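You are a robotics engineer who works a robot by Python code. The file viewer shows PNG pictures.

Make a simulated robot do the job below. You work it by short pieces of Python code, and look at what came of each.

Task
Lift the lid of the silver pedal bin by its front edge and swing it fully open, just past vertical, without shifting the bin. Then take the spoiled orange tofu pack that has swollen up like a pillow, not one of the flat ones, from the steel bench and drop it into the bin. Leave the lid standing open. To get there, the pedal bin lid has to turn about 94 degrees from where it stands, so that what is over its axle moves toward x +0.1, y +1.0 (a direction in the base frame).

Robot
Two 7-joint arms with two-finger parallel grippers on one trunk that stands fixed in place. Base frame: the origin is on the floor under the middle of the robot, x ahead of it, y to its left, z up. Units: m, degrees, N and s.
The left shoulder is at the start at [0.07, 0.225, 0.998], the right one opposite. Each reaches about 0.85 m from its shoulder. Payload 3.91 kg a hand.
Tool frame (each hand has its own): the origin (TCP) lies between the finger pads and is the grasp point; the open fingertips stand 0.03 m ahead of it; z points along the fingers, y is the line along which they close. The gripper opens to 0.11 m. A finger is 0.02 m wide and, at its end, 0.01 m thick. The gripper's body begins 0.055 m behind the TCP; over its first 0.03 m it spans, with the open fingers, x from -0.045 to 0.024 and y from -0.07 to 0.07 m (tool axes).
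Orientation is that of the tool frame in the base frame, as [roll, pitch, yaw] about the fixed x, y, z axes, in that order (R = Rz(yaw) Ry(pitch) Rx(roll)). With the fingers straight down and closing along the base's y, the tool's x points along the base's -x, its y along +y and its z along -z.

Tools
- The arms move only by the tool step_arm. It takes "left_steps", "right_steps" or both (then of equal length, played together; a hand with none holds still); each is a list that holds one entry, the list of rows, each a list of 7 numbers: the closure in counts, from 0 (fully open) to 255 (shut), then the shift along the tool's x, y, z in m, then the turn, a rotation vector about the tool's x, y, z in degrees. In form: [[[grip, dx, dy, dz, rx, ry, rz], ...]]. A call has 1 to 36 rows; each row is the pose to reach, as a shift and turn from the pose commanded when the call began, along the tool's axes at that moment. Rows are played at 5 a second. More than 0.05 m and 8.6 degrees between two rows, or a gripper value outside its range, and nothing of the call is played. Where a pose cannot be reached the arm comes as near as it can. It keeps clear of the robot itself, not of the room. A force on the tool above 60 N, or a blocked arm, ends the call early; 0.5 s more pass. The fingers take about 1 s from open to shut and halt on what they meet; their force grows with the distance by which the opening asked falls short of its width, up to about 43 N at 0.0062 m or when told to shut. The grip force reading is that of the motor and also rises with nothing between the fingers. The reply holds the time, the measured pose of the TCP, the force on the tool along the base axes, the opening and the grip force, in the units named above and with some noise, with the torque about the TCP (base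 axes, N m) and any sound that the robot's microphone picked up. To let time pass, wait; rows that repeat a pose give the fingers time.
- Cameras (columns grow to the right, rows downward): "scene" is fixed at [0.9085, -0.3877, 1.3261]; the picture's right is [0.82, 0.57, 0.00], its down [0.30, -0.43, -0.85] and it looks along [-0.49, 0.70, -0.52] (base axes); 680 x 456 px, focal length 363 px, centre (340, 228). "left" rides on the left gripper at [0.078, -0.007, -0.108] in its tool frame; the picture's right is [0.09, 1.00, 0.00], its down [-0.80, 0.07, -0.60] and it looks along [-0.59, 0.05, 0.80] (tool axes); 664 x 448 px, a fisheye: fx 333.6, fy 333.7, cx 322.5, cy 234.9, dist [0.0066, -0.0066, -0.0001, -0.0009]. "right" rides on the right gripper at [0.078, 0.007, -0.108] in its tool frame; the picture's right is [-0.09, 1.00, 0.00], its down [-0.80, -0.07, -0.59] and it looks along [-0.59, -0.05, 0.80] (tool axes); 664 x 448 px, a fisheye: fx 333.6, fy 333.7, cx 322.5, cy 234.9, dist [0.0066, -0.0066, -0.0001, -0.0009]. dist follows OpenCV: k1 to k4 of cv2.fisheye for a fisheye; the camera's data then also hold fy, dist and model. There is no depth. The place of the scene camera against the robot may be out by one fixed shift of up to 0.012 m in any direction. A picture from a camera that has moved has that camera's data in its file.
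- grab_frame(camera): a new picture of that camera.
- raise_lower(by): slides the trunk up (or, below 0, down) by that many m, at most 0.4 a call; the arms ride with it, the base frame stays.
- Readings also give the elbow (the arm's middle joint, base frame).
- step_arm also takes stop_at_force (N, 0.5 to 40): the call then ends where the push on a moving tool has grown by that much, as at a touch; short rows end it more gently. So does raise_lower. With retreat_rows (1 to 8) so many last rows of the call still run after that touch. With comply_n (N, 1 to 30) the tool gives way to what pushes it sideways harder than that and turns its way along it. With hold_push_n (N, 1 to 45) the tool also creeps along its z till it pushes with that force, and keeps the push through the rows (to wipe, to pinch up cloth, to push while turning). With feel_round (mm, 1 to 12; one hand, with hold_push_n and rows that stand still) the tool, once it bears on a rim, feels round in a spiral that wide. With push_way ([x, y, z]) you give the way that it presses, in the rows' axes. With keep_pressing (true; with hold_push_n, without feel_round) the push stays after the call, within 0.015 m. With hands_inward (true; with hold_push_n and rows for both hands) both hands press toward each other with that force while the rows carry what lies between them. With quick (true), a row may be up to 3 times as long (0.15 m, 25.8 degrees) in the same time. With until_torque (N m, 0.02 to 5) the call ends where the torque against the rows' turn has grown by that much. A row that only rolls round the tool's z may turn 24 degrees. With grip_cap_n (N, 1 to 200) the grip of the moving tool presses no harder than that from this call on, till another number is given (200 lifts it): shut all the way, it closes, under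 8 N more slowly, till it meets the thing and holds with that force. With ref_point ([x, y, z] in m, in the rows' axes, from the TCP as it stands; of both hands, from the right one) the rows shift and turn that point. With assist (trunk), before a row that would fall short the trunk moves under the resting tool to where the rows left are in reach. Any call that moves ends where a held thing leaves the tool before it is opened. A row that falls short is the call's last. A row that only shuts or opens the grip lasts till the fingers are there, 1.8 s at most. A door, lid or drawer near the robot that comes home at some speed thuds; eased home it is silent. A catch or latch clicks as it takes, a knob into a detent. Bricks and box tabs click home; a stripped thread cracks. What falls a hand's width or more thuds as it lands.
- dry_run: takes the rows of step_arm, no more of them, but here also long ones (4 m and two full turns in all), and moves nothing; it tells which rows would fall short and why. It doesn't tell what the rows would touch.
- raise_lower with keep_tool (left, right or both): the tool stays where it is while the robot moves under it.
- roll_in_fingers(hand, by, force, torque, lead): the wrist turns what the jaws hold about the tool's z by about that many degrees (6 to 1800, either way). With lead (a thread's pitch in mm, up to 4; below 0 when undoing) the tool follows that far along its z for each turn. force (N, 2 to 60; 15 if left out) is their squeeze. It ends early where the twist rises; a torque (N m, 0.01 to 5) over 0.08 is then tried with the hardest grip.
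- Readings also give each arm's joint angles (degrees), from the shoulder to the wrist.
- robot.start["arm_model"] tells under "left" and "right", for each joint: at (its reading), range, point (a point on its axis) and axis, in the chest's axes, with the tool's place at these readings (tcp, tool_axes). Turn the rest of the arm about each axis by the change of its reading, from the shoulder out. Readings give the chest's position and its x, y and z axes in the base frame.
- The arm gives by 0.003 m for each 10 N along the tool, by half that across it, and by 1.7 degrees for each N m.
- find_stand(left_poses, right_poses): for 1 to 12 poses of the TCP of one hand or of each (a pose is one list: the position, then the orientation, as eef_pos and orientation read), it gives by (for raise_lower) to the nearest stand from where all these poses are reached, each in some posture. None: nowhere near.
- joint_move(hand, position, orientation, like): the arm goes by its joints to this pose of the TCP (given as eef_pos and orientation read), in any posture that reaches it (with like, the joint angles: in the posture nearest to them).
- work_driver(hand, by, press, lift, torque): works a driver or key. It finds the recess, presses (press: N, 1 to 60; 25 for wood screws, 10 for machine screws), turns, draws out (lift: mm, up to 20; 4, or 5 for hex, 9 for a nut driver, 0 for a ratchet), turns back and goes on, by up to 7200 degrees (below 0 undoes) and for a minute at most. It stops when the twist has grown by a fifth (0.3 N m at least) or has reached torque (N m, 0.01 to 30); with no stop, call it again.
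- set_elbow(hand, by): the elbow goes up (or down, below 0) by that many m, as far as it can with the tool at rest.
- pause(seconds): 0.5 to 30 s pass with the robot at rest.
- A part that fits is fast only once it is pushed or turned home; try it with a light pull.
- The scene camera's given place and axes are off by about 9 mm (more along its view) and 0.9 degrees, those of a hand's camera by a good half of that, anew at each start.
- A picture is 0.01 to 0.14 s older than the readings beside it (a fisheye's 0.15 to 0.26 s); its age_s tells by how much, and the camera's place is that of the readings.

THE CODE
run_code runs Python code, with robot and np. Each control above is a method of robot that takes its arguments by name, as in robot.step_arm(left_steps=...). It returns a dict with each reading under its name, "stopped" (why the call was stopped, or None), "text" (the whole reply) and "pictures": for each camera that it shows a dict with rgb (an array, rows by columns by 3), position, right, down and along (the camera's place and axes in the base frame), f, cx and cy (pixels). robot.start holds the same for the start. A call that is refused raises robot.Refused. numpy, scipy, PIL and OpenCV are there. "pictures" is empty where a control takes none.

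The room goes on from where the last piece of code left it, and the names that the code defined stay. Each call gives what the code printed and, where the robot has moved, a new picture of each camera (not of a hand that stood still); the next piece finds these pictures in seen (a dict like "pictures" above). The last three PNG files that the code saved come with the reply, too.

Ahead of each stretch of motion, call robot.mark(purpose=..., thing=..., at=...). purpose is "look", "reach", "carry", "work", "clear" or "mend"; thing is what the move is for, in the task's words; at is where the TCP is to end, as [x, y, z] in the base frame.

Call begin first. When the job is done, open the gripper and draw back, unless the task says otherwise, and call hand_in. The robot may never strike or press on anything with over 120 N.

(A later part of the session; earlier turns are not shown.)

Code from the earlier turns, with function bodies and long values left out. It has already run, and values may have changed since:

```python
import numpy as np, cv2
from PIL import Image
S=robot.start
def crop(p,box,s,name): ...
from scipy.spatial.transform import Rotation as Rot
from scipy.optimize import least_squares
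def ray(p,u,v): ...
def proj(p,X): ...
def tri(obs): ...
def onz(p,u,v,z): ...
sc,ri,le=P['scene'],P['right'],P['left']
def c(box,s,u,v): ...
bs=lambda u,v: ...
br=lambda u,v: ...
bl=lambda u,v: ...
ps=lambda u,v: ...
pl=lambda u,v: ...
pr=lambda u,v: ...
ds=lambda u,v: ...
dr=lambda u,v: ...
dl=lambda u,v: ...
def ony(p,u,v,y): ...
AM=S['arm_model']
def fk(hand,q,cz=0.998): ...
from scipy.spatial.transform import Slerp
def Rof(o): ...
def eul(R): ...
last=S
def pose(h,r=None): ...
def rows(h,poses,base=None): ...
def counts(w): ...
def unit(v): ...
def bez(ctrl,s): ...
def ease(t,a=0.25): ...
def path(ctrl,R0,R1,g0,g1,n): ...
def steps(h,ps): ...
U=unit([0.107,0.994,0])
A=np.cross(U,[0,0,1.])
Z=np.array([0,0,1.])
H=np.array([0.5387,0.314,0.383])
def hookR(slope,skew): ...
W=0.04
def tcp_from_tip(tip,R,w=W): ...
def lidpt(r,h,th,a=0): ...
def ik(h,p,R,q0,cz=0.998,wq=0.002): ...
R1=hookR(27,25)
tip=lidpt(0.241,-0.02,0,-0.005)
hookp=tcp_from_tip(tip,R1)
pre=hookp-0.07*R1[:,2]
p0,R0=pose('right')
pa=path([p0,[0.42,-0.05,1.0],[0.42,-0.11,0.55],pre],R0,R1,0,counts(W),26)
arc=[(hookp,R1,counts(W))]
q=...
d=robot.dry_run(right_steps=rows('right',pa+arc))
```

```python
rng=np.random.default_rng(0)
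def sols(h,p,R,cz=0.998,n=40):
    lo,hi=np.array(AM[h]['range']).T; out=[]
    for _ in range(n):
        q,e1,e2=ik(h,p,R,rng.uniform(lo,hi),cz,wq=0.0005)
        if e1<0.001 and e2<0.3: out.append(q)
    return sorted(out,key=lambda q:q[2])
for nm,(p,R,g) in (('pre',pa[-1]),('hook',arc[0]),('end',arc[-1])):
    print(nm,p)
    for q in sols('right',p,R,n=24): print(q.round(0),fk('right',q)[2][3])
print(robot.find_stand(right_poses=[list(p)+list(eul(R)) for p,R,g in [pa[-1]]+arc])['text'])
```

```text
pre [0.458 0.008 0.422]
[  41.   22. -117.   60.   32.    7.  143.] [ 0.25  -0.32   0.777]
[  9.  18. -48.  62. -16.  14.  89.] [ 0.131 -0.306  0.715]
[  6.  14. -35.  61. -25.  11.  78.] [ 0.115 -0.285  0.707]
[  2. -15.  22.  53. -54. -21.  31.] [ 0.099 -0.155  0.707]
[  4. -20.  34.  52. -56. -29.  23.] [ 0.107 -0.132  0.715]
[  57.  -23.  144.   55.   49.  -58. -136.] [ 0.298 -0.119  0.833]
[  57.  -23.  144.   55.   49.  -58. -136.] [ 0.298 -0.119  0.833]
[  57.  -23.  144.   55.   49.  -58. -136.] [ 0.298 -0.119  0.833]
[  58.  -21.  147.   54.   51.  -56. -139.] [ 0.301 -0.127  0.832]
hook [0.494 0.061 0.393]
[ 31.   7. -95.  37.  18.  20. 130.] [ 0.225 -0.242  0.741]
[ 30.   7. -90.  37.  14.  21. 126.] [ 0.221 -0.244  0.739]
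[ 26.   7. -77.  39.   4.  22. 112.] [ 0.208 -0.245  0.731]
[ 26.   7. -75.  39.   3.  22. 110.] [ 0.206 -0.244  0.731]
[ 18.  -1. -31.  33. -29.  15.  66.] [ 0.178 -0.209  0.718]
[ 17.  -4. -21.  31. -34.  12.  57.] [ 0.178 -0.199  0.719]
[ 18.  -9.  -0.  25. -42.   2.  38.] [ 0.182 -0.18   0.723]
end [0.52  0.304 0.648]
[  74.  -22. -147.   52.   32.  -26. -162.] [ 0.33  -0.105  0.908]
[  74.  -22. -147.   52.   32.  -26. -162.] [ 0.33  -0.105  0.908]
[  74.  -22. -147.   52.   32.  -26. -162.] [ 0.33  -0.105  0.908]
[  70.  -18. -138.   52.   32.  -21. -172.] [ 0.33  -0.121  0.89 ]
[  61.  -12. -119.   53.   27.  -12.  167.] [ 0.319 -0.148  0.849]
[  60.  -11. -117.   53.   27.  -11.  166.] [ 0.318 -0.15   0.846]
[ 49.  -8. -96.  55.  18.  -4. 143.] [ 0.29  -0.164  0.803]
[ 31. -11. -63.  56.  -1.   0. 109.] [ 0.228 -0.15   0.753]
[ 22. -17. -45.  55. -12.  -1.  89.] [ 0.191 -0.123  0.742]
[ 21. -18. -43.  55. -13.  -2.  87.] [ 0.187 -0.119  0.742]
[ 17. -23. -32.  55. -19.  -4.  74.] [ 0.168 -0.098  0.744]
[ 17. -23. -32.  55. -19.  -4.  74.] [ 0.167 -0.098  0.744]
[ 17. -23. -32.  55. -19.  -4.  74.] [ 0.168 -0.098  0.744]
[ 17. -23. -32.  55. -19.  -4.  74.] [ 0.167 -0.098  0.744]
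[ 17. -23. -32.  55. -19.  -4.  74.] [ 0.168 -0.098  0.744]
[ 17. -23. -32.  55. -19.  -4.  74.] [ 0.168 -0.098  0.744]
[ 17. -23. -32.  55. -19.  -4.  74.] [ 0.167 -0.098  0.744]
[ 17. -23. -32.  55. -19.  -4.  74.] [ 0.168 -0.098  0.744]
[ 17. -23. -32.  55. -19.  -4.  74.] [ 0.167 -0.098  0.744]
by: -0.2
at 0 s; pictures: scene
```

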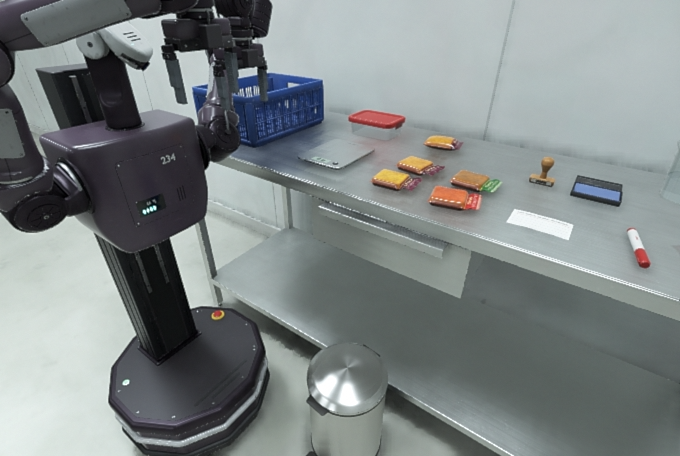

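```python
FL=np.diag([-1,-1,1.])
def hR(slope,skew): return hookR(slope,skew)@FL
def tcp_from_tip(tip,R,w=W): return tip-0.03*R[:,2]-w/2*R[:,1]
R1=hR(27,25)
qs=np.array(S['right_joint angles'])
qe,e1,e2=ik('right',pre,R1,np.array([25,20,-80,61,8,12,-65.])); print(qe,e1,e2)
def jpath(h,ctrl,g0,g1,n,cz=0.998):
    ss=np.linspace(0,1,200); F=[fk(h,bez(ctrl,s),cz) for s in ss]
    d=[0]+[max(np.linalg.norm(a[0]-b[0])/0.05,np.degrees(Rot.from_matrix(a[1].T@b[1]).magnitude())/8.6) for a,b in zip(F,F[1:])]
    L=np.cumsum(d); out=[];qq=[]
    for i in range(1,n+1):
        e=min(1,ease(i/n,0.15)); s=np.interp(e*L[-1],L,ss); q=bez(ctrl,s); p,R,_,_=fk(h,q,cz)
        out.append((p,Rot.from_matrix(R).as_matrix(),round(g0+(g1-g0)*e))); qq.append(q)
    return out,qq,L[-1]
for via in ([95,25,-80,95,30,60,-62],[85,50,-90,125,30,70,-62],[80,60,-90,135,30,80,-62]):
    pa,qq,L=jpath('right',[qs,via,qe],0,counts(W),28); print(via,L)
    for (p,R,g),q in list(zip(pa,qq))[::3]: print(p,R[:,2],q.round(0),fk('right',q)[2][3])
    arc=[(hookp,R1,counts(W))]
    for th in np.linspace(0,94,7):
        R=hR(27-17*th/94,25); arc.append((tcp_from_tip(lidpt(0.241,-0.005,th,-0.005),R),R,counts(W)))
    print(robot.dry_run(right_steps=rows('right',pa+arc))['text'])
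```

```text
[ 23.752  25.173 -80.399  62.924   8.136  14.997 -64.887] 1.8994264742069343e-06 0.00019922490352876089
[95, 25, -80, 95, 30, 60, -62] 29.571094022366093
[0.298 0.06  1.2  ] [-0.018  0.012 -1.   ] [ 158.    5. -114.   71.   57.  115.  -62.] [ 0.187 -0.233  1.275]
[0.291 0.08  1.176] [-0.309  0.159 -0.938] [ 148.    8. -108.   75.   52.  106.  -62.] [ 0.234 -0.248  1.249]
[0.296 0.107 1.162] [-0.681  0.395 -0.617] [ 130.   13. -100.   79.   45.   91.  -62.] [ 0.301 -0.273  1.185]
[0.346 0.125 1.154] [-0.778  0.61  -0.151] [110.  17. -94.  81.  38.  76. -62.] [ 0.344 -0.294  1.1  ]
[0.439 0.132 1.107] [-0.564  0.786  0.254] [ 91.  20. -88.  81.  31.  61. -63.] [ 0.358 -0.31   1.005]
[0.537 0.125 0.986] [-0.144  0.898  0.416] [ 72.  23. -84.  78.  24.  47. -63.] [ 0.341 -0.322  0.912]
[0.586 0.101 0.81 ] [0.25  0.925 0.286] [ 55.  24. -82.  74.  18.  35. -64.] [ 0.301 -0.33   0.837]
[0.567 0.066 0.629] [0.47  0.882 0.003] [ 40.  25. -81.  70.  13.  26. -64.] [ 0.253 -0.333  0.786]
[0.496 0.025 0.474] [ 0.522  0.798 -0.301] [ 28.  25. -80.  65.   9.  18. -65.] [ 0.205 -0.335  0.753]
[0.458 0.008 0.422] [ 0.507  0.758 -0.411] [ 24.  25. -80.  63.   8.  15. -65.] [ 0.186 -0.335  0.743]
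right hand would fall short: row 22 (row 22: joint 3 at its end (1 is at the shoulder); short by 0.04 m and 225.0 degrees; another posture of the arm reaches the last pose; with assist the robot looks for a place from which the rows are in reach)
[85, 50, -90, 125, 30, 70, -62] 27.96853698495484
[0.299 0.058 1.2  ] [-0.018  0.008 -1.   ] [ 158.    5. -114.   71.   57.  115.  -62.] [ 0.187 -0.234  1.275]
[0.299 0.053 1.162] [-0.311  0.107 -0.944] [ 148.   11. -111.   78.   53.  108.  -62.] [ 0.233 -0.265  1.247]
[0.297 0.051 1.119] [-0.698  0.288 -0.655] [ 129.   20. -105.   88.   46.   96.  -62.] [ 0.296 -0.311  1.177]
[0.318 0.057 1.09 ] [-0.843  0.49  -0.223] [110.  28. -99.  94.  39.  83. -62.] [ 0.33  -0.347  1.088]
[0.375 0.07  1.046] [-0.696  0.696  0.176] [ 90.  32. -94.  96.  32.  69. -63.] [ 0.334 -0.368  0.997]
[0.452 0.081 0.956] [-0.33   0.866  0.376] [ 71.  34. -90.  93.  25.  55. -63.] [ 0.316 -0.376  0.915]
[0.516 0.078 0.807] [0.098 0.948 0.302] [ 54.  33. -86.  86.  19.  41. -64.] [ 0.283 -0.372  0.844]
[0.527 0.057 0.633] [0.393 0.919 0.027] [ 39.  30. -83.  77.  14.  29. -64.] [ 0.242 -0.359  0.791]
[0.486 0.023 0.476] [ 0.504  0.813 -0.292] [ 28.  27. -81.  67.  10.  19. -65.] [ 0.202 -0.342  0.754]
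[0.458 0.008 0.422] [ 0.507  0.758 -0.411] [ 24.  25. -80.  63.   8.  15. -65.] [ 0.186 -0.335  0.743]
right hand would fall short: row 23, 24, 25, 26, 27, 28, 29, 30, 31, 32, 33, 34, 35, 36 (row 23: joint 3, 7 at its end (1 is at the shoulder); short by 0.032 m and 191.0 degrees; another posture of the arm reaches the last pose; with assist the robot looks for a place from which the rows are in reach)
[80, 60, -90, 135, 30, 80, -62] 27.694459523195114
[0.299 0.057 1.2  ] [-0.018  0.007 -1.   ] [ 158.    5. -114.   71.   57.  115.  -62.] [ 0.188 -0.234  1.275]
[0.302 0.042 1.158] [-0.314  0.086 -0.946] [ 147.   12. -111.   80.   53.  110.  -62.] [ 0.235 -0.271  1.245]
[0.297 0.026 1.106] [-0.712  0.24  -0.66 ] [ 128.   23. -105.   91.   46.  100.  -62.] [ 0.296 -0.327  1.168]
[0.307 0.024 1.071] [-0.874  0.429 -0.229] [108.  32. -99.  99.  39.  88. -62.] [ 0.323 -0.367  1.075]
[0.352 0.037 1.028] [-0.747  0.642  0.174] [ 88.  37. -94. 101.  32.  74. -63.] [ 0.321 -0.39   0.986]
[0.423 0.055 0.946] [-0.395  0.834  0.385] [ 69.  39. -90.  98.  25.  59. -63.] [ 0.301 -0.397  0.91 ]
[0.489 0.062 0.808] [0.034 0.944 0.327] [ 52.  37. -86.  90.  19.  45. -64.] [ 0.271 -0.389  0.845]
[0.512 0.049 0.637] [0.361 0.931 0.05 ] [ 38.  33. -83.  79.  14.  31. -64.] [ 0.236 -0.369  0.793]
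[0.482 0.022 0.478] [ 0.497  0.82  -0.284] [ 27.  27. -81.  67.  10.  19. -65.] [ 0.2   -0.345  0.755]
[0.458 0.008 0.422] [ 0.507  0.758 -0.411] [ 24.  25. -80.  63.   8.  15. -65.] [ 0.186 -0.335  0.743]
right hand would fall short: row 23, 24, 25, 26, 27, 28, 29, 30, 31, 32, 33, 34, 35, 36 (row 23: joint 3, 7 at its end (1 is at the shoulder); short by 0.032 m and 186.0 degrees; another posture of the arm reaches the last pose; with assist the robot looks for a place from which the rows are in reach)
at 0 s; pictures: scene
```

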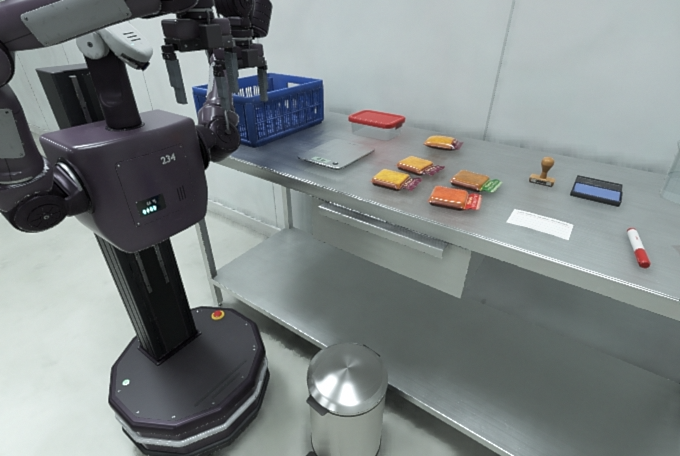

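```python
def rows(h,poses,base=None):
    p0,R0=base or pose(h); out=[]; prev=np.zeros(3)
    for p,R,g in poses:
        v=Rot.from_matrix(R0.T@R).as_rotvec(degrees=True); n=np.linalg.norm(v)
        if n>1e-6:
            v2=v*(n-360)/n
            if np.linalg.norm(v2-prev)<np.linalg.norm(v-prev): v=v2
        prev=v; out.append([int(g)]+(R0.T@(p-p0)).tolist()+v.tolist())
    return [out]
print(Rot.from_matrix(R1@R0.T).as_rotvec(degrees=True))
for v1,v2 in (([125,25,-105,100,45,50,-62],[65,35,-90,110,25,15,-63]),([135,20,-110,95,55,60,-62],[80,35,-100,110,40,15,-63]),([115,20,-100,95,45,60,-62],[65,30,-90,100,25,20,-63])):
    pa,qq,L=jpath('right',[qs,v1,v2,qe],0,counts(W),28); print(v1,L,steps('right',pa))
    for (p,R,g),q in list(zip(pa,qq))[::3]: print(p,R[:,2],R[:,0],q.round(0),fk('right',q)[2][3])
    print(robot.dry_run(right_steps=rows('right',pa+arc))['text'])
```

```text
[-34.578 -81.918 135.324]
[125, 25, -105, 100, 45, 50, -62] 29.910263035302545 (np.float64(0.06281161638398315), np.float64(10.806358576520706))
[0.298 0.06  1.2  ] [-0.017  0.014 -1.   ] [-1.    -0.002  0.017] [ 159.    5. -114.   71.   57.  114.  -62.] [ 0.186 -0.233  1.275]
[0.286 0.08  1.174] [-0.293  0.192 -0.936] [-0.955 -0.016  0.296] [ 151.    9. -112.   77.   54.  101.  -62.] [ 0.22  -0.253  1.257]
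[0.28  0.11  1.157] [-0.644  0.459 -0.612] [-0.713 -0.07   0.698] [ 137.   15. -108.   85.   49.   81.  -62.] [ 0.275 -0.285  1.209]
[0.312 0.132 1.148] [-0.725  0.673 -0.145] [-0.323 -0.147  0.935] [ 120.   21. -104.   92.   43.   62.  -62.] [ 0.321 -0.313  1.138]
[0.388 0.143 1.109] [-0.5    0.828  0.253] [ 0.104 -0.232  0.967] [100.  25. -99.  95.  37.  45. -63.] [ 0.346 -0.335  1.045]
[0.484 0.139 0.999] [-0.077  0.916  0.393] [ 0.466 -0.316  0.827] [ 78.  28. -94.  94.  29.  31. -63.] [ 0.338 -0.349  0.942]
[0.544 0.117 0.823] [0.298 0.924 0.239] [ 0.691 -0.382  0.614] [ 58.  29. -88.  88.  21.  22. -64.] [ 0.3   -0.353  0.853]
[0.542 0.078 0.64 ] [ 0.485  0.874 -0.038] [ 0.802 -0.426  0.419] [ 41.  28. -84.  79.  15.  17. -64.] [ 0.252 -0.349  0.793]
[0.489 0.03  0.478] [ 0.521  0.794 -0.313] [ 0.852 -0.46   0.252] [ 28.  26. -81.  68.  10.  15. -65.] [ 0.204 -0.339  0.754]
[0.458 0.008 0.422] [ 0.507  0.758 -0.411] [ 0.861 -0.471  0.192] [ 24.  25. -80.  63.   8.  15. -65.] [ 0.186 -0.335  0.743]
every row is in reach
[135, 20, -110, 95, 55, 60, -62] 30.16699702581165 (np.float64(0.06334702245303407), np.float64(10.89872388881905))
[0.298 0.06  1.2  ] [-0.017  0.015 -1.   ] [-1.    -0.004  0.017] [ 159.    5. -114.   71.   57.  114.  -62.] [ 0.186 -0.233  1.275]
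[0.285 0.082 1.173] [-0.29   0.203 -0.935] [-0.957 -0.037  0.289] [ 152.    9. -113.   77.   56.  100.  -62.] [ 0.218 -0.253  1.258]
[0.278 0.11  1.156] [-0.643  0.472 -0.603] [-0.723 -0.114  0.682] [ 138.   15. -110.   85.   54.   79.  -62.] [ 0.272 -0.284  1.213]
[0.314 0.129 1.151] [-0.722  0.681 -0.123] [-0.349 -0.205  0.915] [ 121.   20. -107.   91.   49.   60.  -62.] [ 0.319 -0.311  1.144]
[0.397 0.138 1.113] [-0.482  0.828  0.285] [ 0.057 -0.295  0.954] [ 102.   25. -103.   94.   43.   43.  -63.] [ 0.345 -0.332  1.053]
[0.5   0.132 1.001] [-0.041  0.906  0.422] [ 0.403 -0.371  0.837] [ 80.  27. -97.  92.  35.  30. -63.] [ 0.341 -0.346  0.95 ]
[0.562 0.108 0.824] [0.335 0.907 0.257] [ 0.631 -0.418  0.653] [ 60.  28. -92.  85.  26.  21. -64.] [ 0.306 -0.35   0.86 ]
[0.555 0.071 0.638] [ 0.514  0.857 -0.031] [ 0.768 -0.443  0.462] [ 43.  28. -87.  77.  18.  17. -64.] [ 0.258 -0.346  0.797]
[0.494 0.027 0.477] [ 0.531  0.787 -0.313] [ 0.845 -0.463  0.269] [ 29.  26. -82.  67.  11.  15. -65.] [ 0.206 -0.338  0.755]
[0.458 0.008 0.422] [ 0.507  0.758 -0.411] [ 0.861 -0.471  0.192] [ 24.  25. -80.  63.   8.  15. -65.] [ 0.186 -0.335  0.743]
every row is in reach
[115, 20, -100, 95, 45, 60, -62] 29.691448430521813 (np.float64(0.06235298262884868), np.float64(10.726950291515964))
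[0.298 0.06  1.2  ] [-0.018  0.013 -1.   ] [-1.    -0.003  0.018] [ 159.    5. -114.   71.   57.  114.  -62.] [ 0.187 -0.232  1.275]
[0.291 0.082 1.169] [-0.305  0.168 -0.937] [-0.952 -0.028  0.305] [ 149.    8. -111.   76.   54.  103.  -62.] [ 0.228 -0.248  1.253]
[0.287 0.113 1.145] [-0.673  0.41  -0.615] [-0.7   -0.084  0.71 ] [ 133.   13. -106.   83.   49.   85.  -62.] [ 0.29  -0.273  1.197]
[0.32  0.137 1.134] [-0.767  0.624 -0.148] [-0.305 -0.152  0.94 ] [ 115.   17. -102.   87.   43.   67.  -62.] [ 0.335 -0.297  1.119]
[0.397 0.151 1.094] [-0.549  0.796  0.254] [ 0.117 -0.227  0.967] [ 96.  21. -97.  90.  37.  51. -63.] [ 0.355 -0.317  1.027]
[0.491 0.148 0.988] [-0.125  0.906  0.405] [ 0.469 -0.306  0.828] [ 76.  25. -92.  89.  29.  36. -63.] [ 0.343 -0.331  0.93 ]
[0.551 0.124 0.816] [0.273 0.927 0.257] [ 0.692 -0.375  0.617] [ 57.  26. -88.  83.  21.  25. -64.] [ 0.303 -0.339  0.847]
[0.547 0.082 0.635] [ 0.477  0.878 -0.027] [ 0.802 -0.423  0.421] [ 41.  26. -84.  76.  15.  19. -64.] [ 0.254 -0.34   0.79 ]
[0.491 0.03  0.476] [ 0.521  0.795 -0.311] [ 0.852 -0.459  0.253] [ 28.  26. -81.  67.  10.  16. -65.] [ 0.205 -0.337  0.754]
[0.458 0.008 0.422] [ 0.507  0.758 -0.411] [ 0.861 -0.471  0.192] [ 24.  25. -80.  63.   8.  15. -65.] [ 0.186 -0.335  0.743]
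every row is in reach
at 0 s; pictures: scene
```

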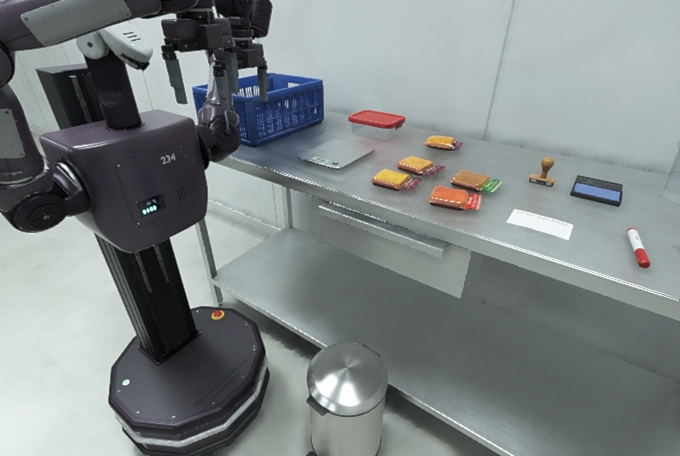

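```python
def retime(fn,n,a=0.15,N=300):
    ss=np.linspace(0,1,N); F=[fn(s) for s in ss]
    d=[0]+[max(np.linalg.norm(x[0]-y[0])/0.05,np.degrees(Rot.from_matrix(x[1].T@y[1]).magnitude())/8.6)+1e-9 for x,y in zip(F,F[1:])]
    L=np.cumsum(d)
    return [fn(float(np.clip(np.interp(min(1,ease(i/n,a))*L[-1],L,ss),0,1))) for i in range(1,n+1)],L[-1]
sl=Slerp([0,1],Rot.from_matrix([R0,R1]))
cands={}
for nm,ctrl,k in (('a',[p0,[0.45,0.0,1.05],[0.47,-0.04,0.6],pre],1),('b',[p0,[0.45,0.0,1.05],[0.47,-0.04,0.6],pre],2),('c',[p0,[0.55,0.05,1.15],[0.5,-0.03,0.6],pre],2),('d',[p0,[0.35,0.05,1.05],[0.47,-0.02,0.6],pre],3),('e',[p0,[0.35,0.05,1.05],[0.47,-0.02,0.6],pre],2)):
    fn=lambda s:(bez(ctrl,s),sl(1-(1-s)**k).as_matrix(),round(counts(W)*s))
    pa,L=retime(fn,28); cands[nm]=(ctrl,k)
    print(nm,L,robot.dry_run(right_steps=rows('right',pa+arc))['text'])
```

```text
a 18.828210780446 right hand would fall short: row 5, 6, 7, 8, 9, 10, 11, 12, 13, 14, 15, 16, 17, 18, 19, 20, 21, 22, 23, 24, 25, 26, 27, 28, 29, 30, 31, 32, 33, 34, 35, 36 (row 5: joint 1, 5 at its end (1 is at the shoulder); short by 0.022 m and 5.0 degrees; another posture of the arm reaches the last pose; with assist the robot looks for a place from which the rows are in reach)
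b 22.17296586535373 right hand would fall short: row 5, 6, 7, 8, 9, 10, 11, 12, 13, 14, 15, 16, 17, 18, 19, 20, 21, 22, 23, 24, 25, 26, 27, 28, 29, 30, 31, 32, 33, 34, 35, 36 (row 5: joint 5, 6 at its end (1 is at the shoulder); short by 0.007 m and 3.0 degrees; another posture of the arm reaches the last pose; with assist the robot looks for a place from which the rows are in reach)
c 22.96113651482107 right hand would fall short: row 6, 7, 8, 9, 10, 11, 12, 13, 14, 15, 16, 17, 18, 19, 20, 21, 22, 23, 24, 25, 26, 27, 28, 29, 30, 31, 32, 33, 34, 35, 36 (row 6: joint 1, 5 at its end (1 is at the shoulder); short by 0.012 m and 5.0 degrees; another posture of the arm reaches the last pose; with assist the robot looks for a place from which the rows are in reach)
d 24.780142619118 right hand would fall short: row 6, 7, 8, 9, 10, 11, 12, 13, 14, 15, 16, 17, 18, 19, 20, 21, 22, 23, 24, 25, 26, 27, 28, 29, 30, 31, 32, 33, 34, 35, 36 (row 6: joint 5, 6 at its end (1 is at the shoulder); short by 0.015 m and 10.0 degrees; another posture of the arm reaches the last pose; with assist the robot looks for a place from which the rows are in reach)
e 22.234546752262904 right hand would fall short: row 5, 6, 7, 8, 9, 10, 11, 12, 13, 14, 15, 16, 17, 18, 19, 20, 21, 22, 23, 24, 25, 26, 27, 28, 29, 30, 31, 32, 33, 34, 35, 36 (row 5: joint 5, 6 at its end (1 is at the shoulder); short by 0.005 m and 3.0 degrees; another posture of the arm reaches the last pose; with assist the robot looks for a place from which the rows are in reach)
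at 0 s; pictures: scene
```

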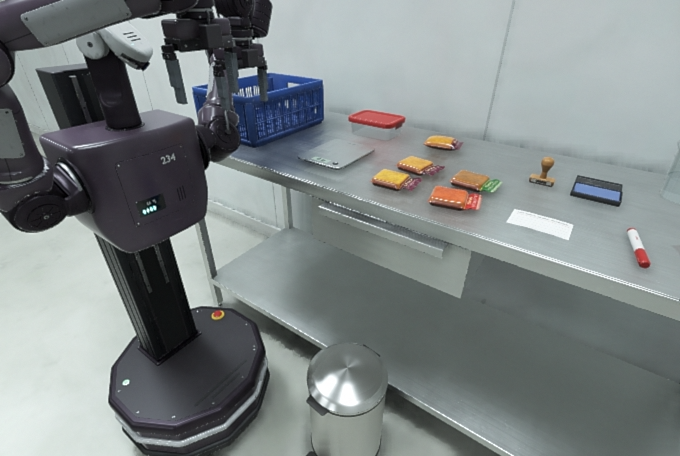

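```python
jc=[qs,[125,35,-105,105,55,80,-62],[65,45,-95,115,35,30,-63],qe]
pj,qq,L=jpath('right',jc,0,counts(W),34); print(L)
for (p,R,g),q in list(zip(pj,qq))[::3]: print(p,R[:,2],q.round(0))
ctrl=[p0,[0.31,0.04,1.10],[0.45,0.04,1.02],[0.50,0.0,0.70],pre]
pa=[(bez(ctrl,min(1,ease((i+1)/34,0.15))),R,g) for i,(p,R,g) in enumerate(pj)]
pa[-1]=(pre,R1,counts(W))
print(steps('right',pa))
q=qs.copy()
for i,(p,R,g) in enumerate(pa):
    q,e1,e2=ik('right',p,R,q)
    if i%3==0: print(p,q.round(0),round(e1,4),round(e2,1),fk('right',q)[2][3])
print(robot.dry_run(right_steps=rows('right',pa))['text'])
print(robot.dry_run(right_steps=rows('right',pa[1::2]+arc))['text'])
r_=np.array(rows('right',pa)[0]); print(np.linalg.norm(np.diff(r_[:,4:],axis=0),axis=1).max())
```

```text
29.004284993930263
[0.299 0.058 1.201] [-0.011  0.009 -1.   ] [ 159.    5. -114.   71.   57.  115.  -62.]
[0.296 0.054 1.177] [-0.206  0.108 -0.973] [ 153.   10. -112.   77.   56.  109.  -62.]
[0.289 0.052 1.145] [-0.547  0.29  -0.785] [ 140.   18. -109.   86.   55.   96.  -62.]
[0.294 0.056 1.126] [-0.765  0.464 -0.446] [ 125.   25. -106.   93.   51.   83.  -62.]
[0.323 0.064 1.109] [-0.782  0.62  -0.057] [ 110.   30. -103.   98.   47.   70.  -62.]
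[0.378 0.074 1.072] [-0.596  0.757  0.267] [ 94.  34. -99.  99.  42.  58. -63.]
[0.447 0.081 0.997] [-0.267  0.864  0.427] [ 78.  35. -96.  98.  36.  46. -63.]
[0.507 0.081 0.874] [0.098 0.922 0.376] [ 62.  35. -92.  93.  29.  35. -64.]
[0.533 0.069 0.727] [0.363 0.917 0.166] [ 47.  33. -88.  85.  22.  26. -64.]
[0.519 0.046 0.579] [ 0.496  0.862 -0.102] [ 35.  30. -84.  76.  15.  20. -64.]
[0.478 0.019 0.46 ] [ 0.517  0.788 -0.335] [ 27.  26. -81.  66.  10.  16. -65.]
[0.458 0.008 0.422] [ 0.507  0.758 -0.411] [ 24.  25. -80.  63.   8.  15. -65.]
(np.float64(0.03912478085231523), np.float64(8.62998635357148))
[0.303 0.06  1.201] [ 158.    4. -114.   70.   57.  115.  -62.] 0.0 0.0 [ 0.188 -0.23   1.274]
[0.307 0.056 1.18 ] [ 151.    9. -112.   74.   55.  110.  -63.] 0.0 0.0 [ 0.22  -0.254  1.257]
[0.323 0.05  1.139] [ 136.   17. -109.   81.   53.  100.  -64.] 0.0 0.0 [ 0.278 -0.294  1.203]
[0.349 0.044 1.09 ] [ 118.   24. -107.   85.   53.   91.  -65.] 0.0 0.0 [ 0.321 -0.328  1.127]
[0.379 0.038 1.032] [ 101.   29. -107.   89.   54.   80.  -64.] 0.0 0.0 [ 0.337 -0.355  1.045]
[0.409 0.032 0.961] [  86.   34. -109.   90.   56.   69.  -63.] 0.0 0.0 [ 0.328 -0.376  0.972]
[0.436 0.025 0.876] [  73.   37. -112.   91.   56.   55.  -62.] 0.0 0.0 [ 0.306 -0.392  0.917]
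[0.457 0.018 0.779] [  63.   39. -114.   91.   53.   40.  -60.] 0.0 0.0 [ 0.282 -0.401  0.879]
[0.469 0.012 0.672] [  54.   38. -115.   87.   48.   26.  -56.] 0.0 0.0 [ 0.266 -0.396  0.847]
[0.47  0.008 0.557] [  47.   33. -115.   78.   42.   15.  -50.] 0.0 0.0 [ 0.256 -0.374  0.815]
[0.463 0.007 0.456] [  41.   26. -114.   66.   33.   10.  -43.] 0.0 0.0 [ 0.247 -0.341  0.784]
[0.458 0.008 0.422] [  39.   23. -113.   60.   30.    9.  -40.] 0.0 0.0 [ 0.243 -0.325  0.773]
every row is in reach
every row is in reach
9.94780770712943
at 0 s; pictures: scene
```

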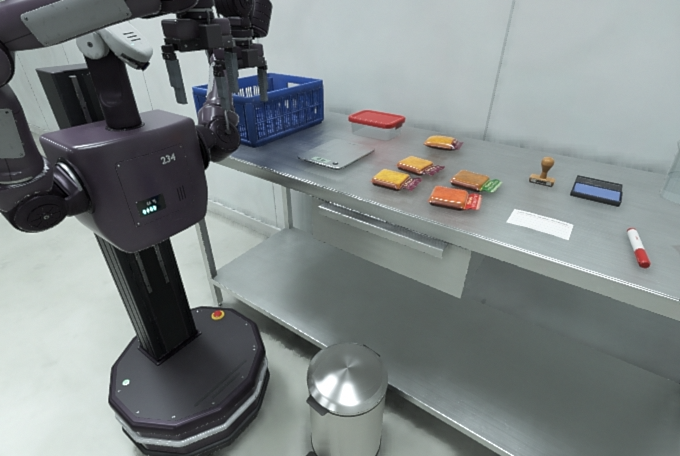

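```python
full=[(p0,R0,0)]+pa
rv=np.array([[0]*7]+rows('right',pa)[0],float)
from scipy.interpolate import CubicSpline
d=np.maximum(np.linalg.norm(np.diff(rv[:,1:4],axis=0),axis=1)/0.045,np.linalg.norm(np.diff(rv[:,4:],axis=0),axis=1)/8.6)
Lc=np.r_[0,np.cumsum(d)]; cs=CubicSpline(Lc,rv)
rr=np.array([cs(min(1,ease(i/36,0.14))*Lc[-1]) for i in range(1,37)]); rr[:,0]=np.clip(rr[:,0].round(),0,255)
print(np.linalg.norm(np.diff(rr[:,1:4],axis=0),axis=1).max(),np.linalg.norm(np.diff(rr[:,4:],axis=0),axis=1).max())
t=robot.dry_run(right_steps=[rr.tolist()])['text']; print(t)
if t.startswith('every'):
    robot.mark(purpose='reach',thing='front edge of the pedal bin lid',at=pre.tolist())
    last=robot.step_arm(right_steps=[rr.tolist()]); print(last['text'])
```

```text
0.03559061731104371 8.466231408124589
every row is in reach
clock: 8.5
left_eef_pos: [0.213, 0.2228, 1.1445]
left_orientation: [-179.6, -0.1, 179.7]
left_force: [-0.1, 0.1, 0.1]
left_ft_torque: [0.0, 0.02, 0.02]
left_opening: 0.11
left_finger_force: 0.1
left_joint angles: [33.5, 146.3, 9.5, 117.3, 57.3, 115.3, -97.4]
left_elbow: [-0.0522, 0.3883, 1.219]
right_eef_pos: [0.4566, 0.007, 0.4212]
right_orientation: [-114.6, -11.2, -28.8]
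right_force: [-0.2, -0.5, -0.7]
right_ft_torque: [-0.02, 0.02, 0.04]
right_opening: 0.0391
right_finger_force: 0.1
right_joint angles: [39.2, 23.3, -113.4, 61.0, 30.6, 8.2, -40.3]
right_elbow: [0.2414, -0.3271, 0.7736]
right joints allow a turn about the tool's z of: [310.0, -150.0]
trunk travel left (down, up): [-0.493, 0.447]
chest position: [0.0031, -0.0, 0.997]
chest axes: [[1.0, 0.0, -0.0022], [0.0, 1.0, -0.0006], [0.0022, 0.0006, 1.0]]
at 8 s; pictures: scene, right
```

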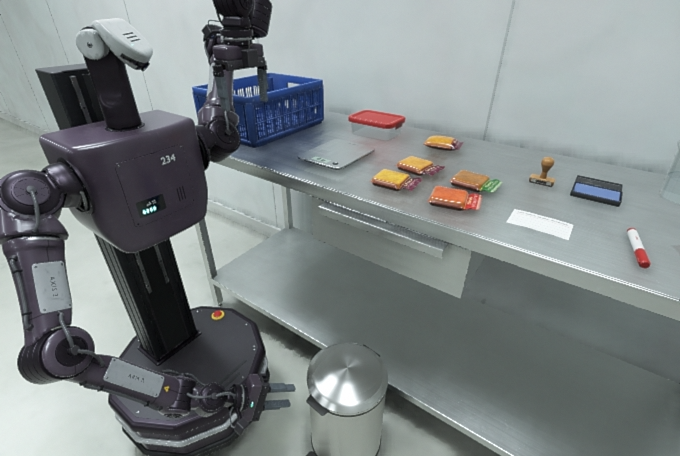

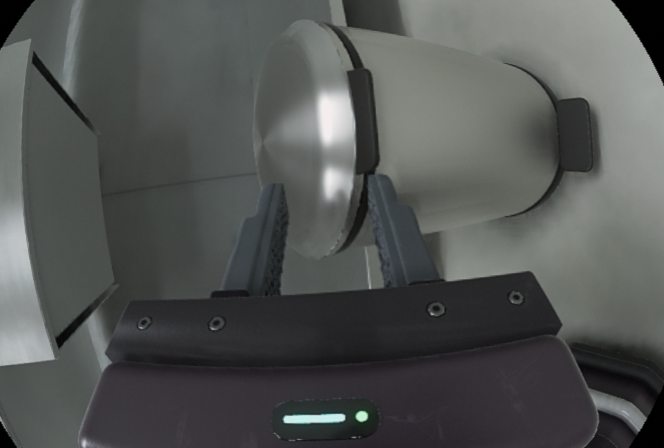

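```python
r2=seen['right']; s2=seen['scene']; l2=robot.grab_frame(camera='left')['pictures']['left']
def overlay(p,box,s,pts,name,gain=1.0):
    im=Image.fromarray(np.clip(p['rgb']*gain,0,255).astype('uint8')).crop(box); im=np.array(im.resize((int(im.width*s),int(im.height*s)),Image.BICUBIC))
    for X in pts:
        u,v=proj(p,X); cv2.circle(im,(int((u+0.5-box[0])*s),int((v+0.5-box[1])*s)),2,(255,0,0),-1)
    Image.fromarray(im).save(name)
def tips(h):
    p,R=pose(h); w=last[h+'_opening']
    return [p+R@np.array([x,sy*(w/2+t),0.03]) for x in(-0.01,0.01) for sy in(-1,1) for t in (0,0.01)]
pts=tips('right')+[[0.4786,0.0621,0.3823],[0.5438,0.0547,0.3847],[0.5282,0.1971,0.4185]]
overlay(r2,(240,10,440,270),4,pts,'a.png',1.6)
overlay(s2,(240,330,400,440),6,pts,'b.png',1.3)
overlay(l2,(190,80,360,210),6,pts,'c.png')
```

```text
at 8 s; pictures: a.png, b.png, c.png
```

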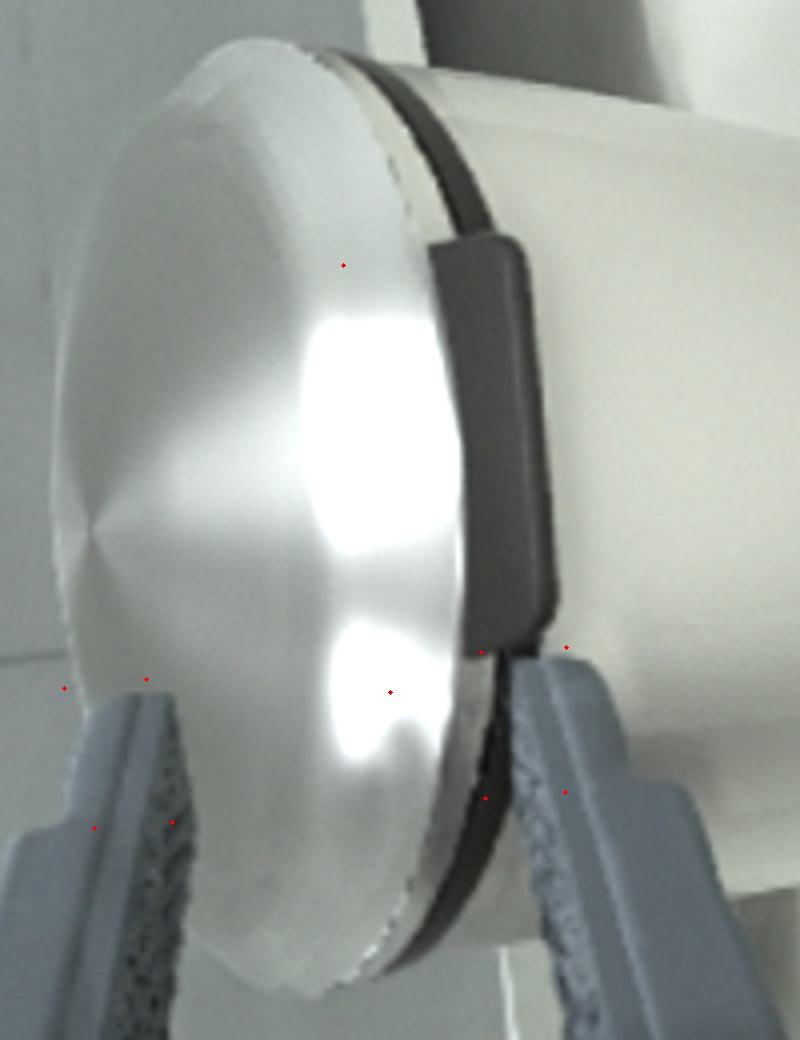

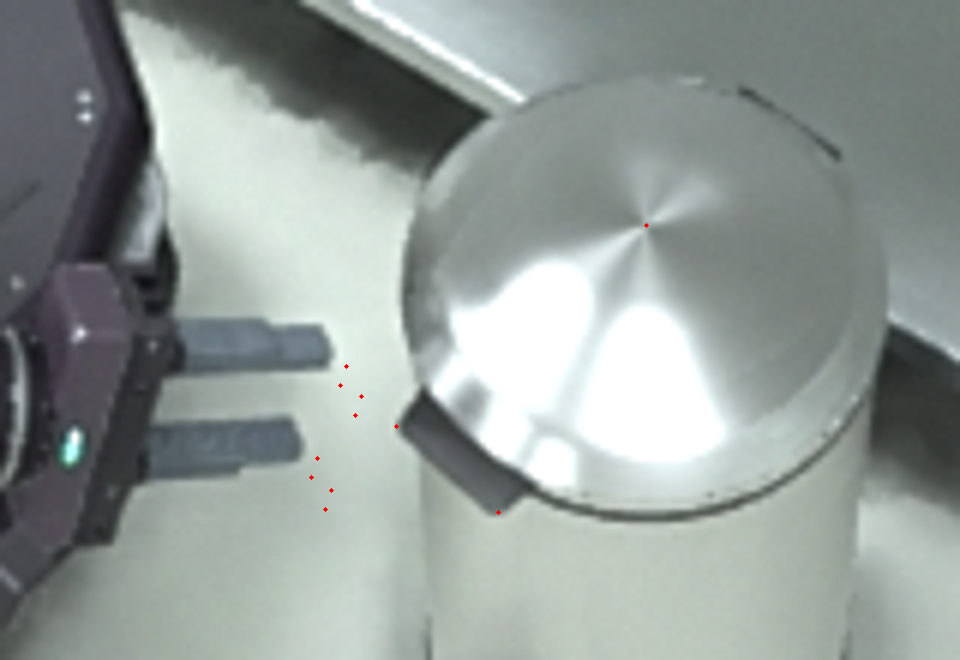

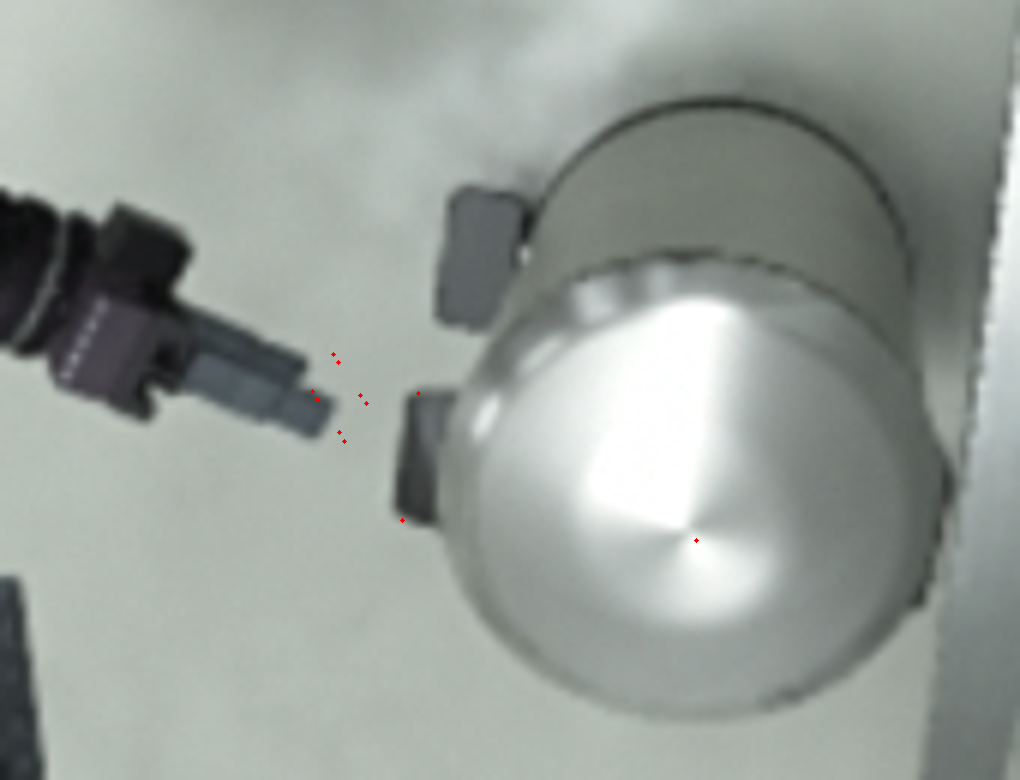

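```python
def tipsr(h,r):
    p,R=pose(h,r); w=r[h+'_opening']
    return [p+R@np.array([x,sy*(w/2+t),0.03]) for x in(-0.01,0.01) for sy in(-1,1) for t in (0,0.01)]
L2=last
overlay(sc,(150,50,290,135),8,tipsr('right',S)+tipsr('left',S),'a.png',1.6)
overlay(ri,(170,0,520,250),3.5,tipsr('right',S)+tipsr('left',S),'b.png',1.3)
overlay(le,(150,150,470,250),4,tipsr('left',S),'c.png',1.3)
```

```text
at 8 s; pictures: a.png, b.png, c.png
```

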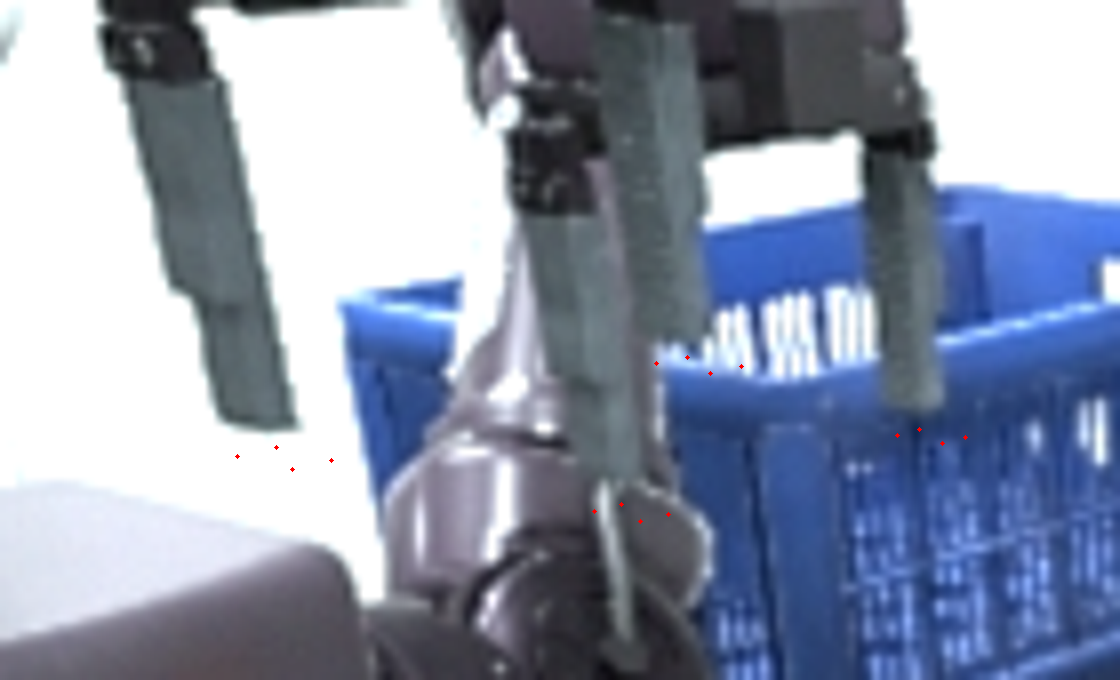

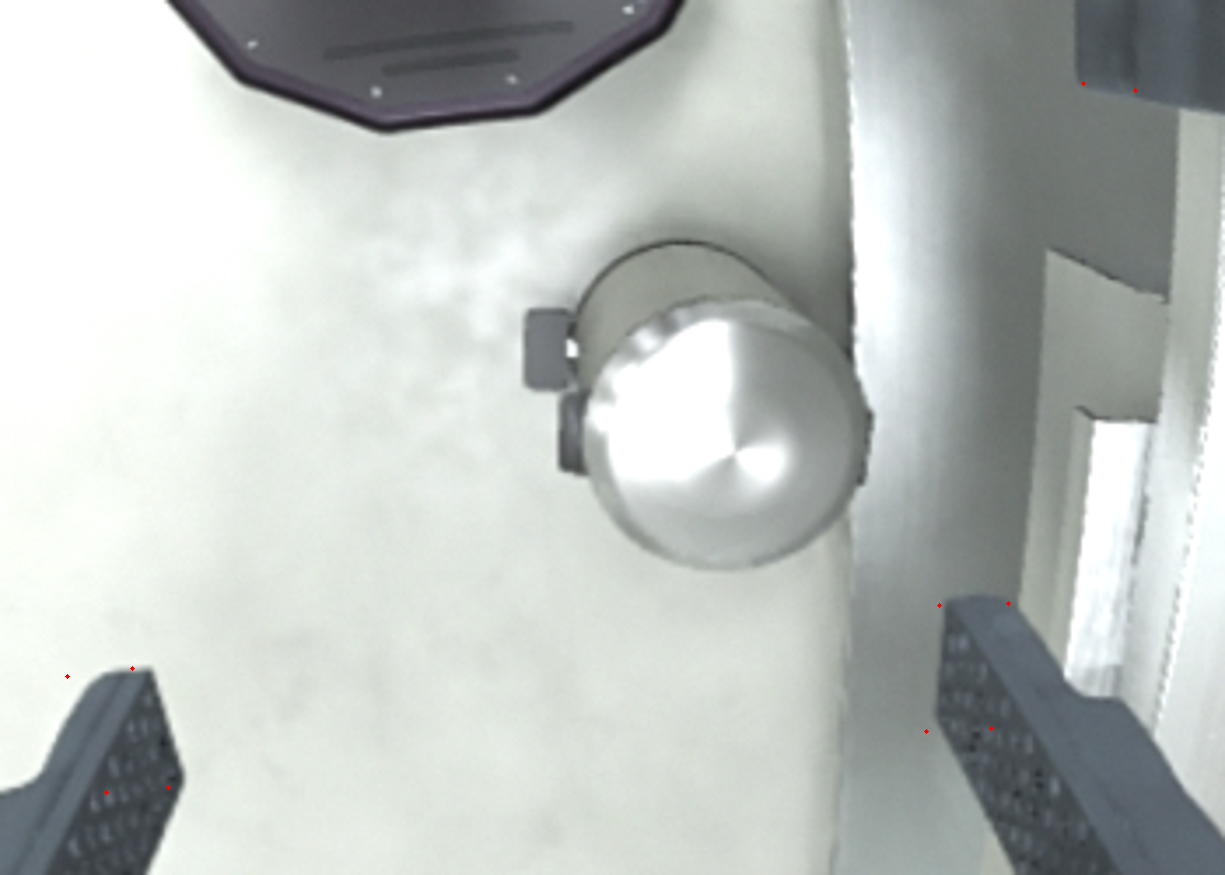

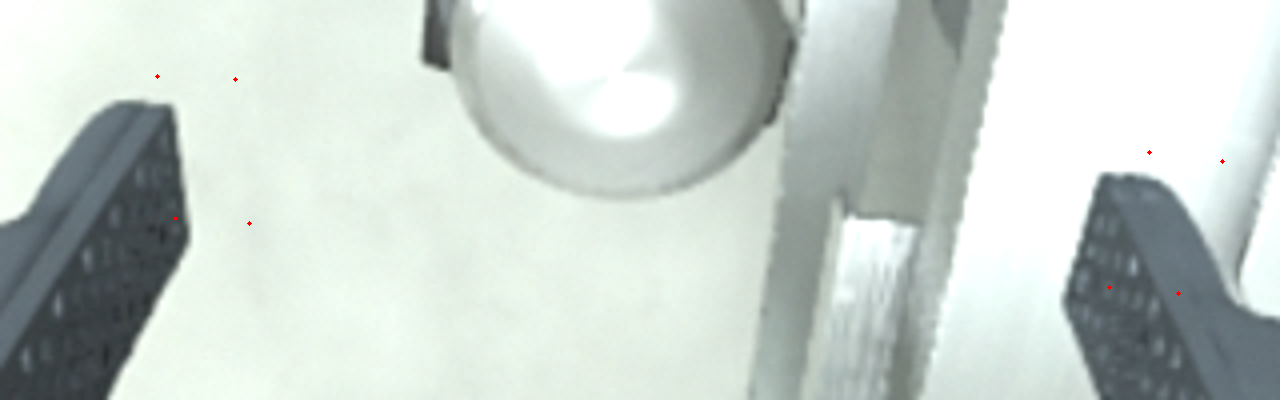

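```python
def fix(p,e):
    M=np.array([p['right'],p['down'],p['along']]).T; M2=M@Rot.from_rotvec(e[3:]).as_matrix()
    q=dict(p); q['position']=np.array(p['position'])+M@e[:3]; q['right'],q['down'],q['along']=M2.T; return q
def tp(h,r,x,sy,t,z=0.03):
    p,R=pose(h,r); return p+R@np.array([x,sy*(r[h+'_opening']/2+t),z])
OB=[] # cam, pic, uv, point(name or xyz), sigma
def ob(cam,pic,box,s,u,v,X,sg=0.7): OB.append((cam,pic,np.array(c(box,s,u,v)),X,sg))
ob('scene',sc,(150,50),8,258,424,tp('right',S,0,-1,.005)); ob('scene',sc,(150,50),8,672,337,tp('right',S,0,1,.005))
ob('scene',sc,(150,50),8,607,478,tp('left',S,0,-1,.005),1); ob('scene',sc,(150,50),8,913,406,tp('left',S,0,1,.005))
ob('scene',s2,(240,330),6,325,350,tp('right',L2,0,-1,.005)); ob('scene',s2,(240,330),6,296,440,tp('right',L2,0,1,.005))
ob('left',l2,(190,80),6,326,418,tp('right',L2,0,-1,.005)); ob('left',l2,(190,80),6,306,360,tp('right',L2,-.01,1,.005))
for (u,v,x,sy) in ((151,669,.009,-1),(185,778,-.009,-1),(946,599,.009,1),(938,718,-.009,1)): ob('right',ri,(170,0),3.5,u,v,tp('right',S,x,sy,0),1.5)
ob('right',ri,(170,0),3.5,1077,84,tp('left',S,-.009,-1,0),3)
ob('right',r2,(240,10),4,172,694,tp('right',L2,.009,-1,0),1.5); ob('right',r2,(240,10),4,512,660,tp('right',L2,.009,1,0),1.5)
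for (u,v,x,sy) in ((174,105,.009,-1),(190,240,-.009,-1),(1101,174,.009,1),(1063,300,-.009,1)): ob('left',le,(150,150),4,u,v,tp('left',S,x,sy,0),1.5)
def obs(name,lst,sg=0.8):
    for o in lst: OB.append(({id(sc):'scene',id(s2):'scene',id(ri):'right',id(r2):'right',id(le):'left',id(l2):'left'}[id(o[0])],o[0],np.array(o[1:]),name,sg*(2 if o[0] is r2 else 1)))
b2=lambda u,v:(r2,)+c((240,10),4,u,v)
obs('apex',[bs(406,288),br(483,478),bl(384,536),b2(92,535)],0.5)
obs('tab-',[bs(158,486),br(183,374),bl(104,388),b2(545,640)])
obs('tab+',[bs(254,574),br(180,508),bl(92,516),b2(517,230)])
obs('h-',[bs(503,148),br(716,403),bl(652,478)]); obs('h+',[bs(603,215),br(703,530),bl(620,605)])
obs('ped-',[br(120,230),bl(150,184),(r2,592,171)]); obs('ped+',[br(118,368),bl(133,322),(r2,588,97)])
obs('pk1',[ps(443,176),pl(738,288)],1.2); obs('pk2',[ps(655,208),pl(645,446),pr(762,342)],1.2)
obs('f1',[ps(128,398),pr(338,177),pl(82,277)],1.2); obs('f2',[ps(368,455),pr(294,405)],1.2); obs('f3',[ps(432,382),pr(432,385)],1.2)
obs('f4',[ps(280,298),pr(570,172)],1.2); obs('f5',[ps(570,312),pr(582,390)],1.2)
obs('dr',[ds(165,388),dr(277,285),dl(182,438),(r2,54,359)],1); obs('dr+',[ds(903,690),(r2,30,39)],1)
obs('ha',[ds(192,232),dr(329,479),dl(132,654)]); obs('hb',[ds(194,265),dr(310,464),dl(124,632)])
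CI={'scene':0,'right':1,'left':2}
def ba(verbose=True):
    global E,PT
    names=sorted({o[3] for o in OB if isinstance(o[3],str)})
    X0=np.array([tri([(o[1],)+tuple(o[2]) for o in OB if isinstance(o[3],str) and o[3]==n])[0] for n in names])
    pri=np.array([[.01]*3+[.012]*3,[.004]*3+[.007]*3,[.004]*3+[.007]*3])
    def f(x):
        e=x[:18].reshape(3,6); X=dict(zip(names,x[18:].reshape(-1,3))); cache={}; r=[]
        for cam,pic,uv,Y,sg in OB:
            if id(pic) not in cache: cache[id(pic)]=fix(pic,e[CI[cam]])
            r.append((proj(cache[id(pic)],X[Y] if isinstance(Y,str) else Y)-uv)/sg)
        return np.r_[np.ravel(r),(e/pri).ravel()]
    s=least_squares(f,np.r_[np.zeros(18),X0.ravel()],loss='soft_l1',f_scale=1.5,x_scale=0.01)
    E=s.x[:18].reshape(3,6); PT=dict(zip(names,s.x[18:].reshape(-1,3))); sd=np.sqrt(np.diag(np.linalg.inv(s.jac.T@s.jac)))
    print(np.c_[E[:,:3]*1000,np.degrees(E[:,3:])])
    for n,d in zip(names,sd[18:].reshape(-1,3)): print(n,(PT[n]*1000).round(1),(d*1000).round(1))
    for o,r in zip(OB,s.fun[:2*len(OB)].reshape(-1,2)):
        if np.linalg.norm(r)>1.6: print('res',o[0],o[3],r*o[4])
ba()
```

```text
[[13.412  0.089 -7.847 -0.662 -0.247 -0.429]
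 [-2.678  1.252 -2.282  0.146  0.043  0.599]
 [ 5.598 -2.258  1.945  0.068  0.455  0.017]]
apex [537.2 206.5 388. ] [1.  1.5 1.3]
dr [315.8 332.4 706.7] [1.4 1.6 2.5]
dr+ [782.2 336.  705.3] [2.4 3.9 3. ]
f1 [470.5 400.3 910.4] [2.5 2.5 3.1]
f2 [586.6 411.1 913.9] [2.6 3.4 3.1]
f3 [580.5 489.9 918.4] [2.8 4.1 3.2]
f4 [472.8 543.5 911.9] [2.8 5.3 4.1]
f5 [599.2 610.4 916.8] [3.1 5.3 3.6]
h+ [583.7 326.7 352.9] [2.  2.4 4.2]
h- [514.8 333.7 351.3] [2.  2.4 4.4]
ha [369.2 297.6 848.7] [1.3 1.3 2.2]
hb [369.5 296.8 829.2] [1.3 1.2 2.1]
ped+ [566.6  27.5  24.8] [2.9 2.2 9.1]
ped- [471.8  37.9  31.5] [1.9 2.1 7.6]
pk1 [467.4 752.2 917.2] [3.4 6.  3.8]
pk2 [583.5 770.  919.1] [3.5 5.8 3.4]
tab+ [554.6  59.3 350.7] [1.3 1.7 1.8]
tab- [485.5  67.4 351.8] [1.  1.8 1.8]
res left [0.473 0.041 0.431] [-0.374  1.143]
res right [0.223 0.168 1.114] [16.107  0.335]
res right [0.479 0.017 0.393] [-3.492 -1.131]
at 8 s; pictures: none, as the robot has not moved
```

```python
OB=[o for o in OB if not (o[0]=='right' and o[4]==3)]
ba()
F=lambda cam,p:fix(p,E[CI[cam]])
C=PT['apex']*[1,1,0]
circ=lambda r,z:[C+[r*np.cos(a),r*np.sin(a),z] for a in np.radians(np.arange(0,360,8))]
T=(PT['tab+']+PT['tab-'])/2
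print(T,(C-T)@U)
pts=circ(0.123,0.352)+circ(0.12,0.0)+[T+a*A+b*U+h*Z for a in(-.035,.035) for b in (0,0.025) for h in (-0.003,0.003)]+tips('right')
overlay(F('right',r2),(230,0,620,280),3.2,pts,'a.png',1.6)
overlay(F('scene',s2),(240,330,400,456),6,pts,'b.png',1.3)
overlay(F('left',l2),(190,80,360,210),6,pts,'c.png')
```

```text
[[13.55  -0.153 -7.656 -0.675 -0.26  -0.438]
 [-2.818  1.175 -2.012  0.138  0.069  0.559]
 [ 5.577 -2.268  1.977  0.071  0.462 -0.008]]
apex [537.1 206.5 388. ] [1.  1.5 1.3]
dr [315.7 332.4 706.5] [1.4 1.6 2.5]
dr+ [782.  336.3 705.2] [2.4 3.8 3. ]
f1 [470.4 400.3 910.3] [2.5 2.5 3.1]
f2 [586.4 411.2 913.7] [2.6 3.4 3.1]
f3 [580.3 490.  918.2] [2.8 4.1 3.2]
f4 [472.6 543.6 911.7] [2.8 5.3 4.1]
f5 [598.9 610.6 916.6] [3.1 5.4 3.6]
h+ [583.6 326.7 352.9] [2.  2.4 4.2]
h- [514.7 333.7 351.3] [2.  2.4 4.4]
ha [369.1 297.5 848.7] [1.3 1.3 2.2]
hb [369.4 296.8 829.1] [1.3 1.2 2.1]
ped+ [566.7  27.6  25.1] [2.9 2.2 9.1]
ped- [472.   37.9  31.7] [1.9 2.1 7.6]
pk1 [467.1 752.2 917.1] [3.4 6.  3.8]
pk2 [583.2 770.1 918.9] [3.5 5.8 3.4]
tab+ [554.6  59.4 350.9] [1.3 1.7 1.8]
tab- [485.5  67.4 351.9] [1.  1.8 1.8]
res left [0.473 0.041 0.431] [-0.372  1.125]
res right [0.479 0.017 0.393] [-3.235 -1.091]
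[0.52  0.063 0.351] 0.14411497579974636
at 8 s; pictures: a.png, b.png, c.png
```

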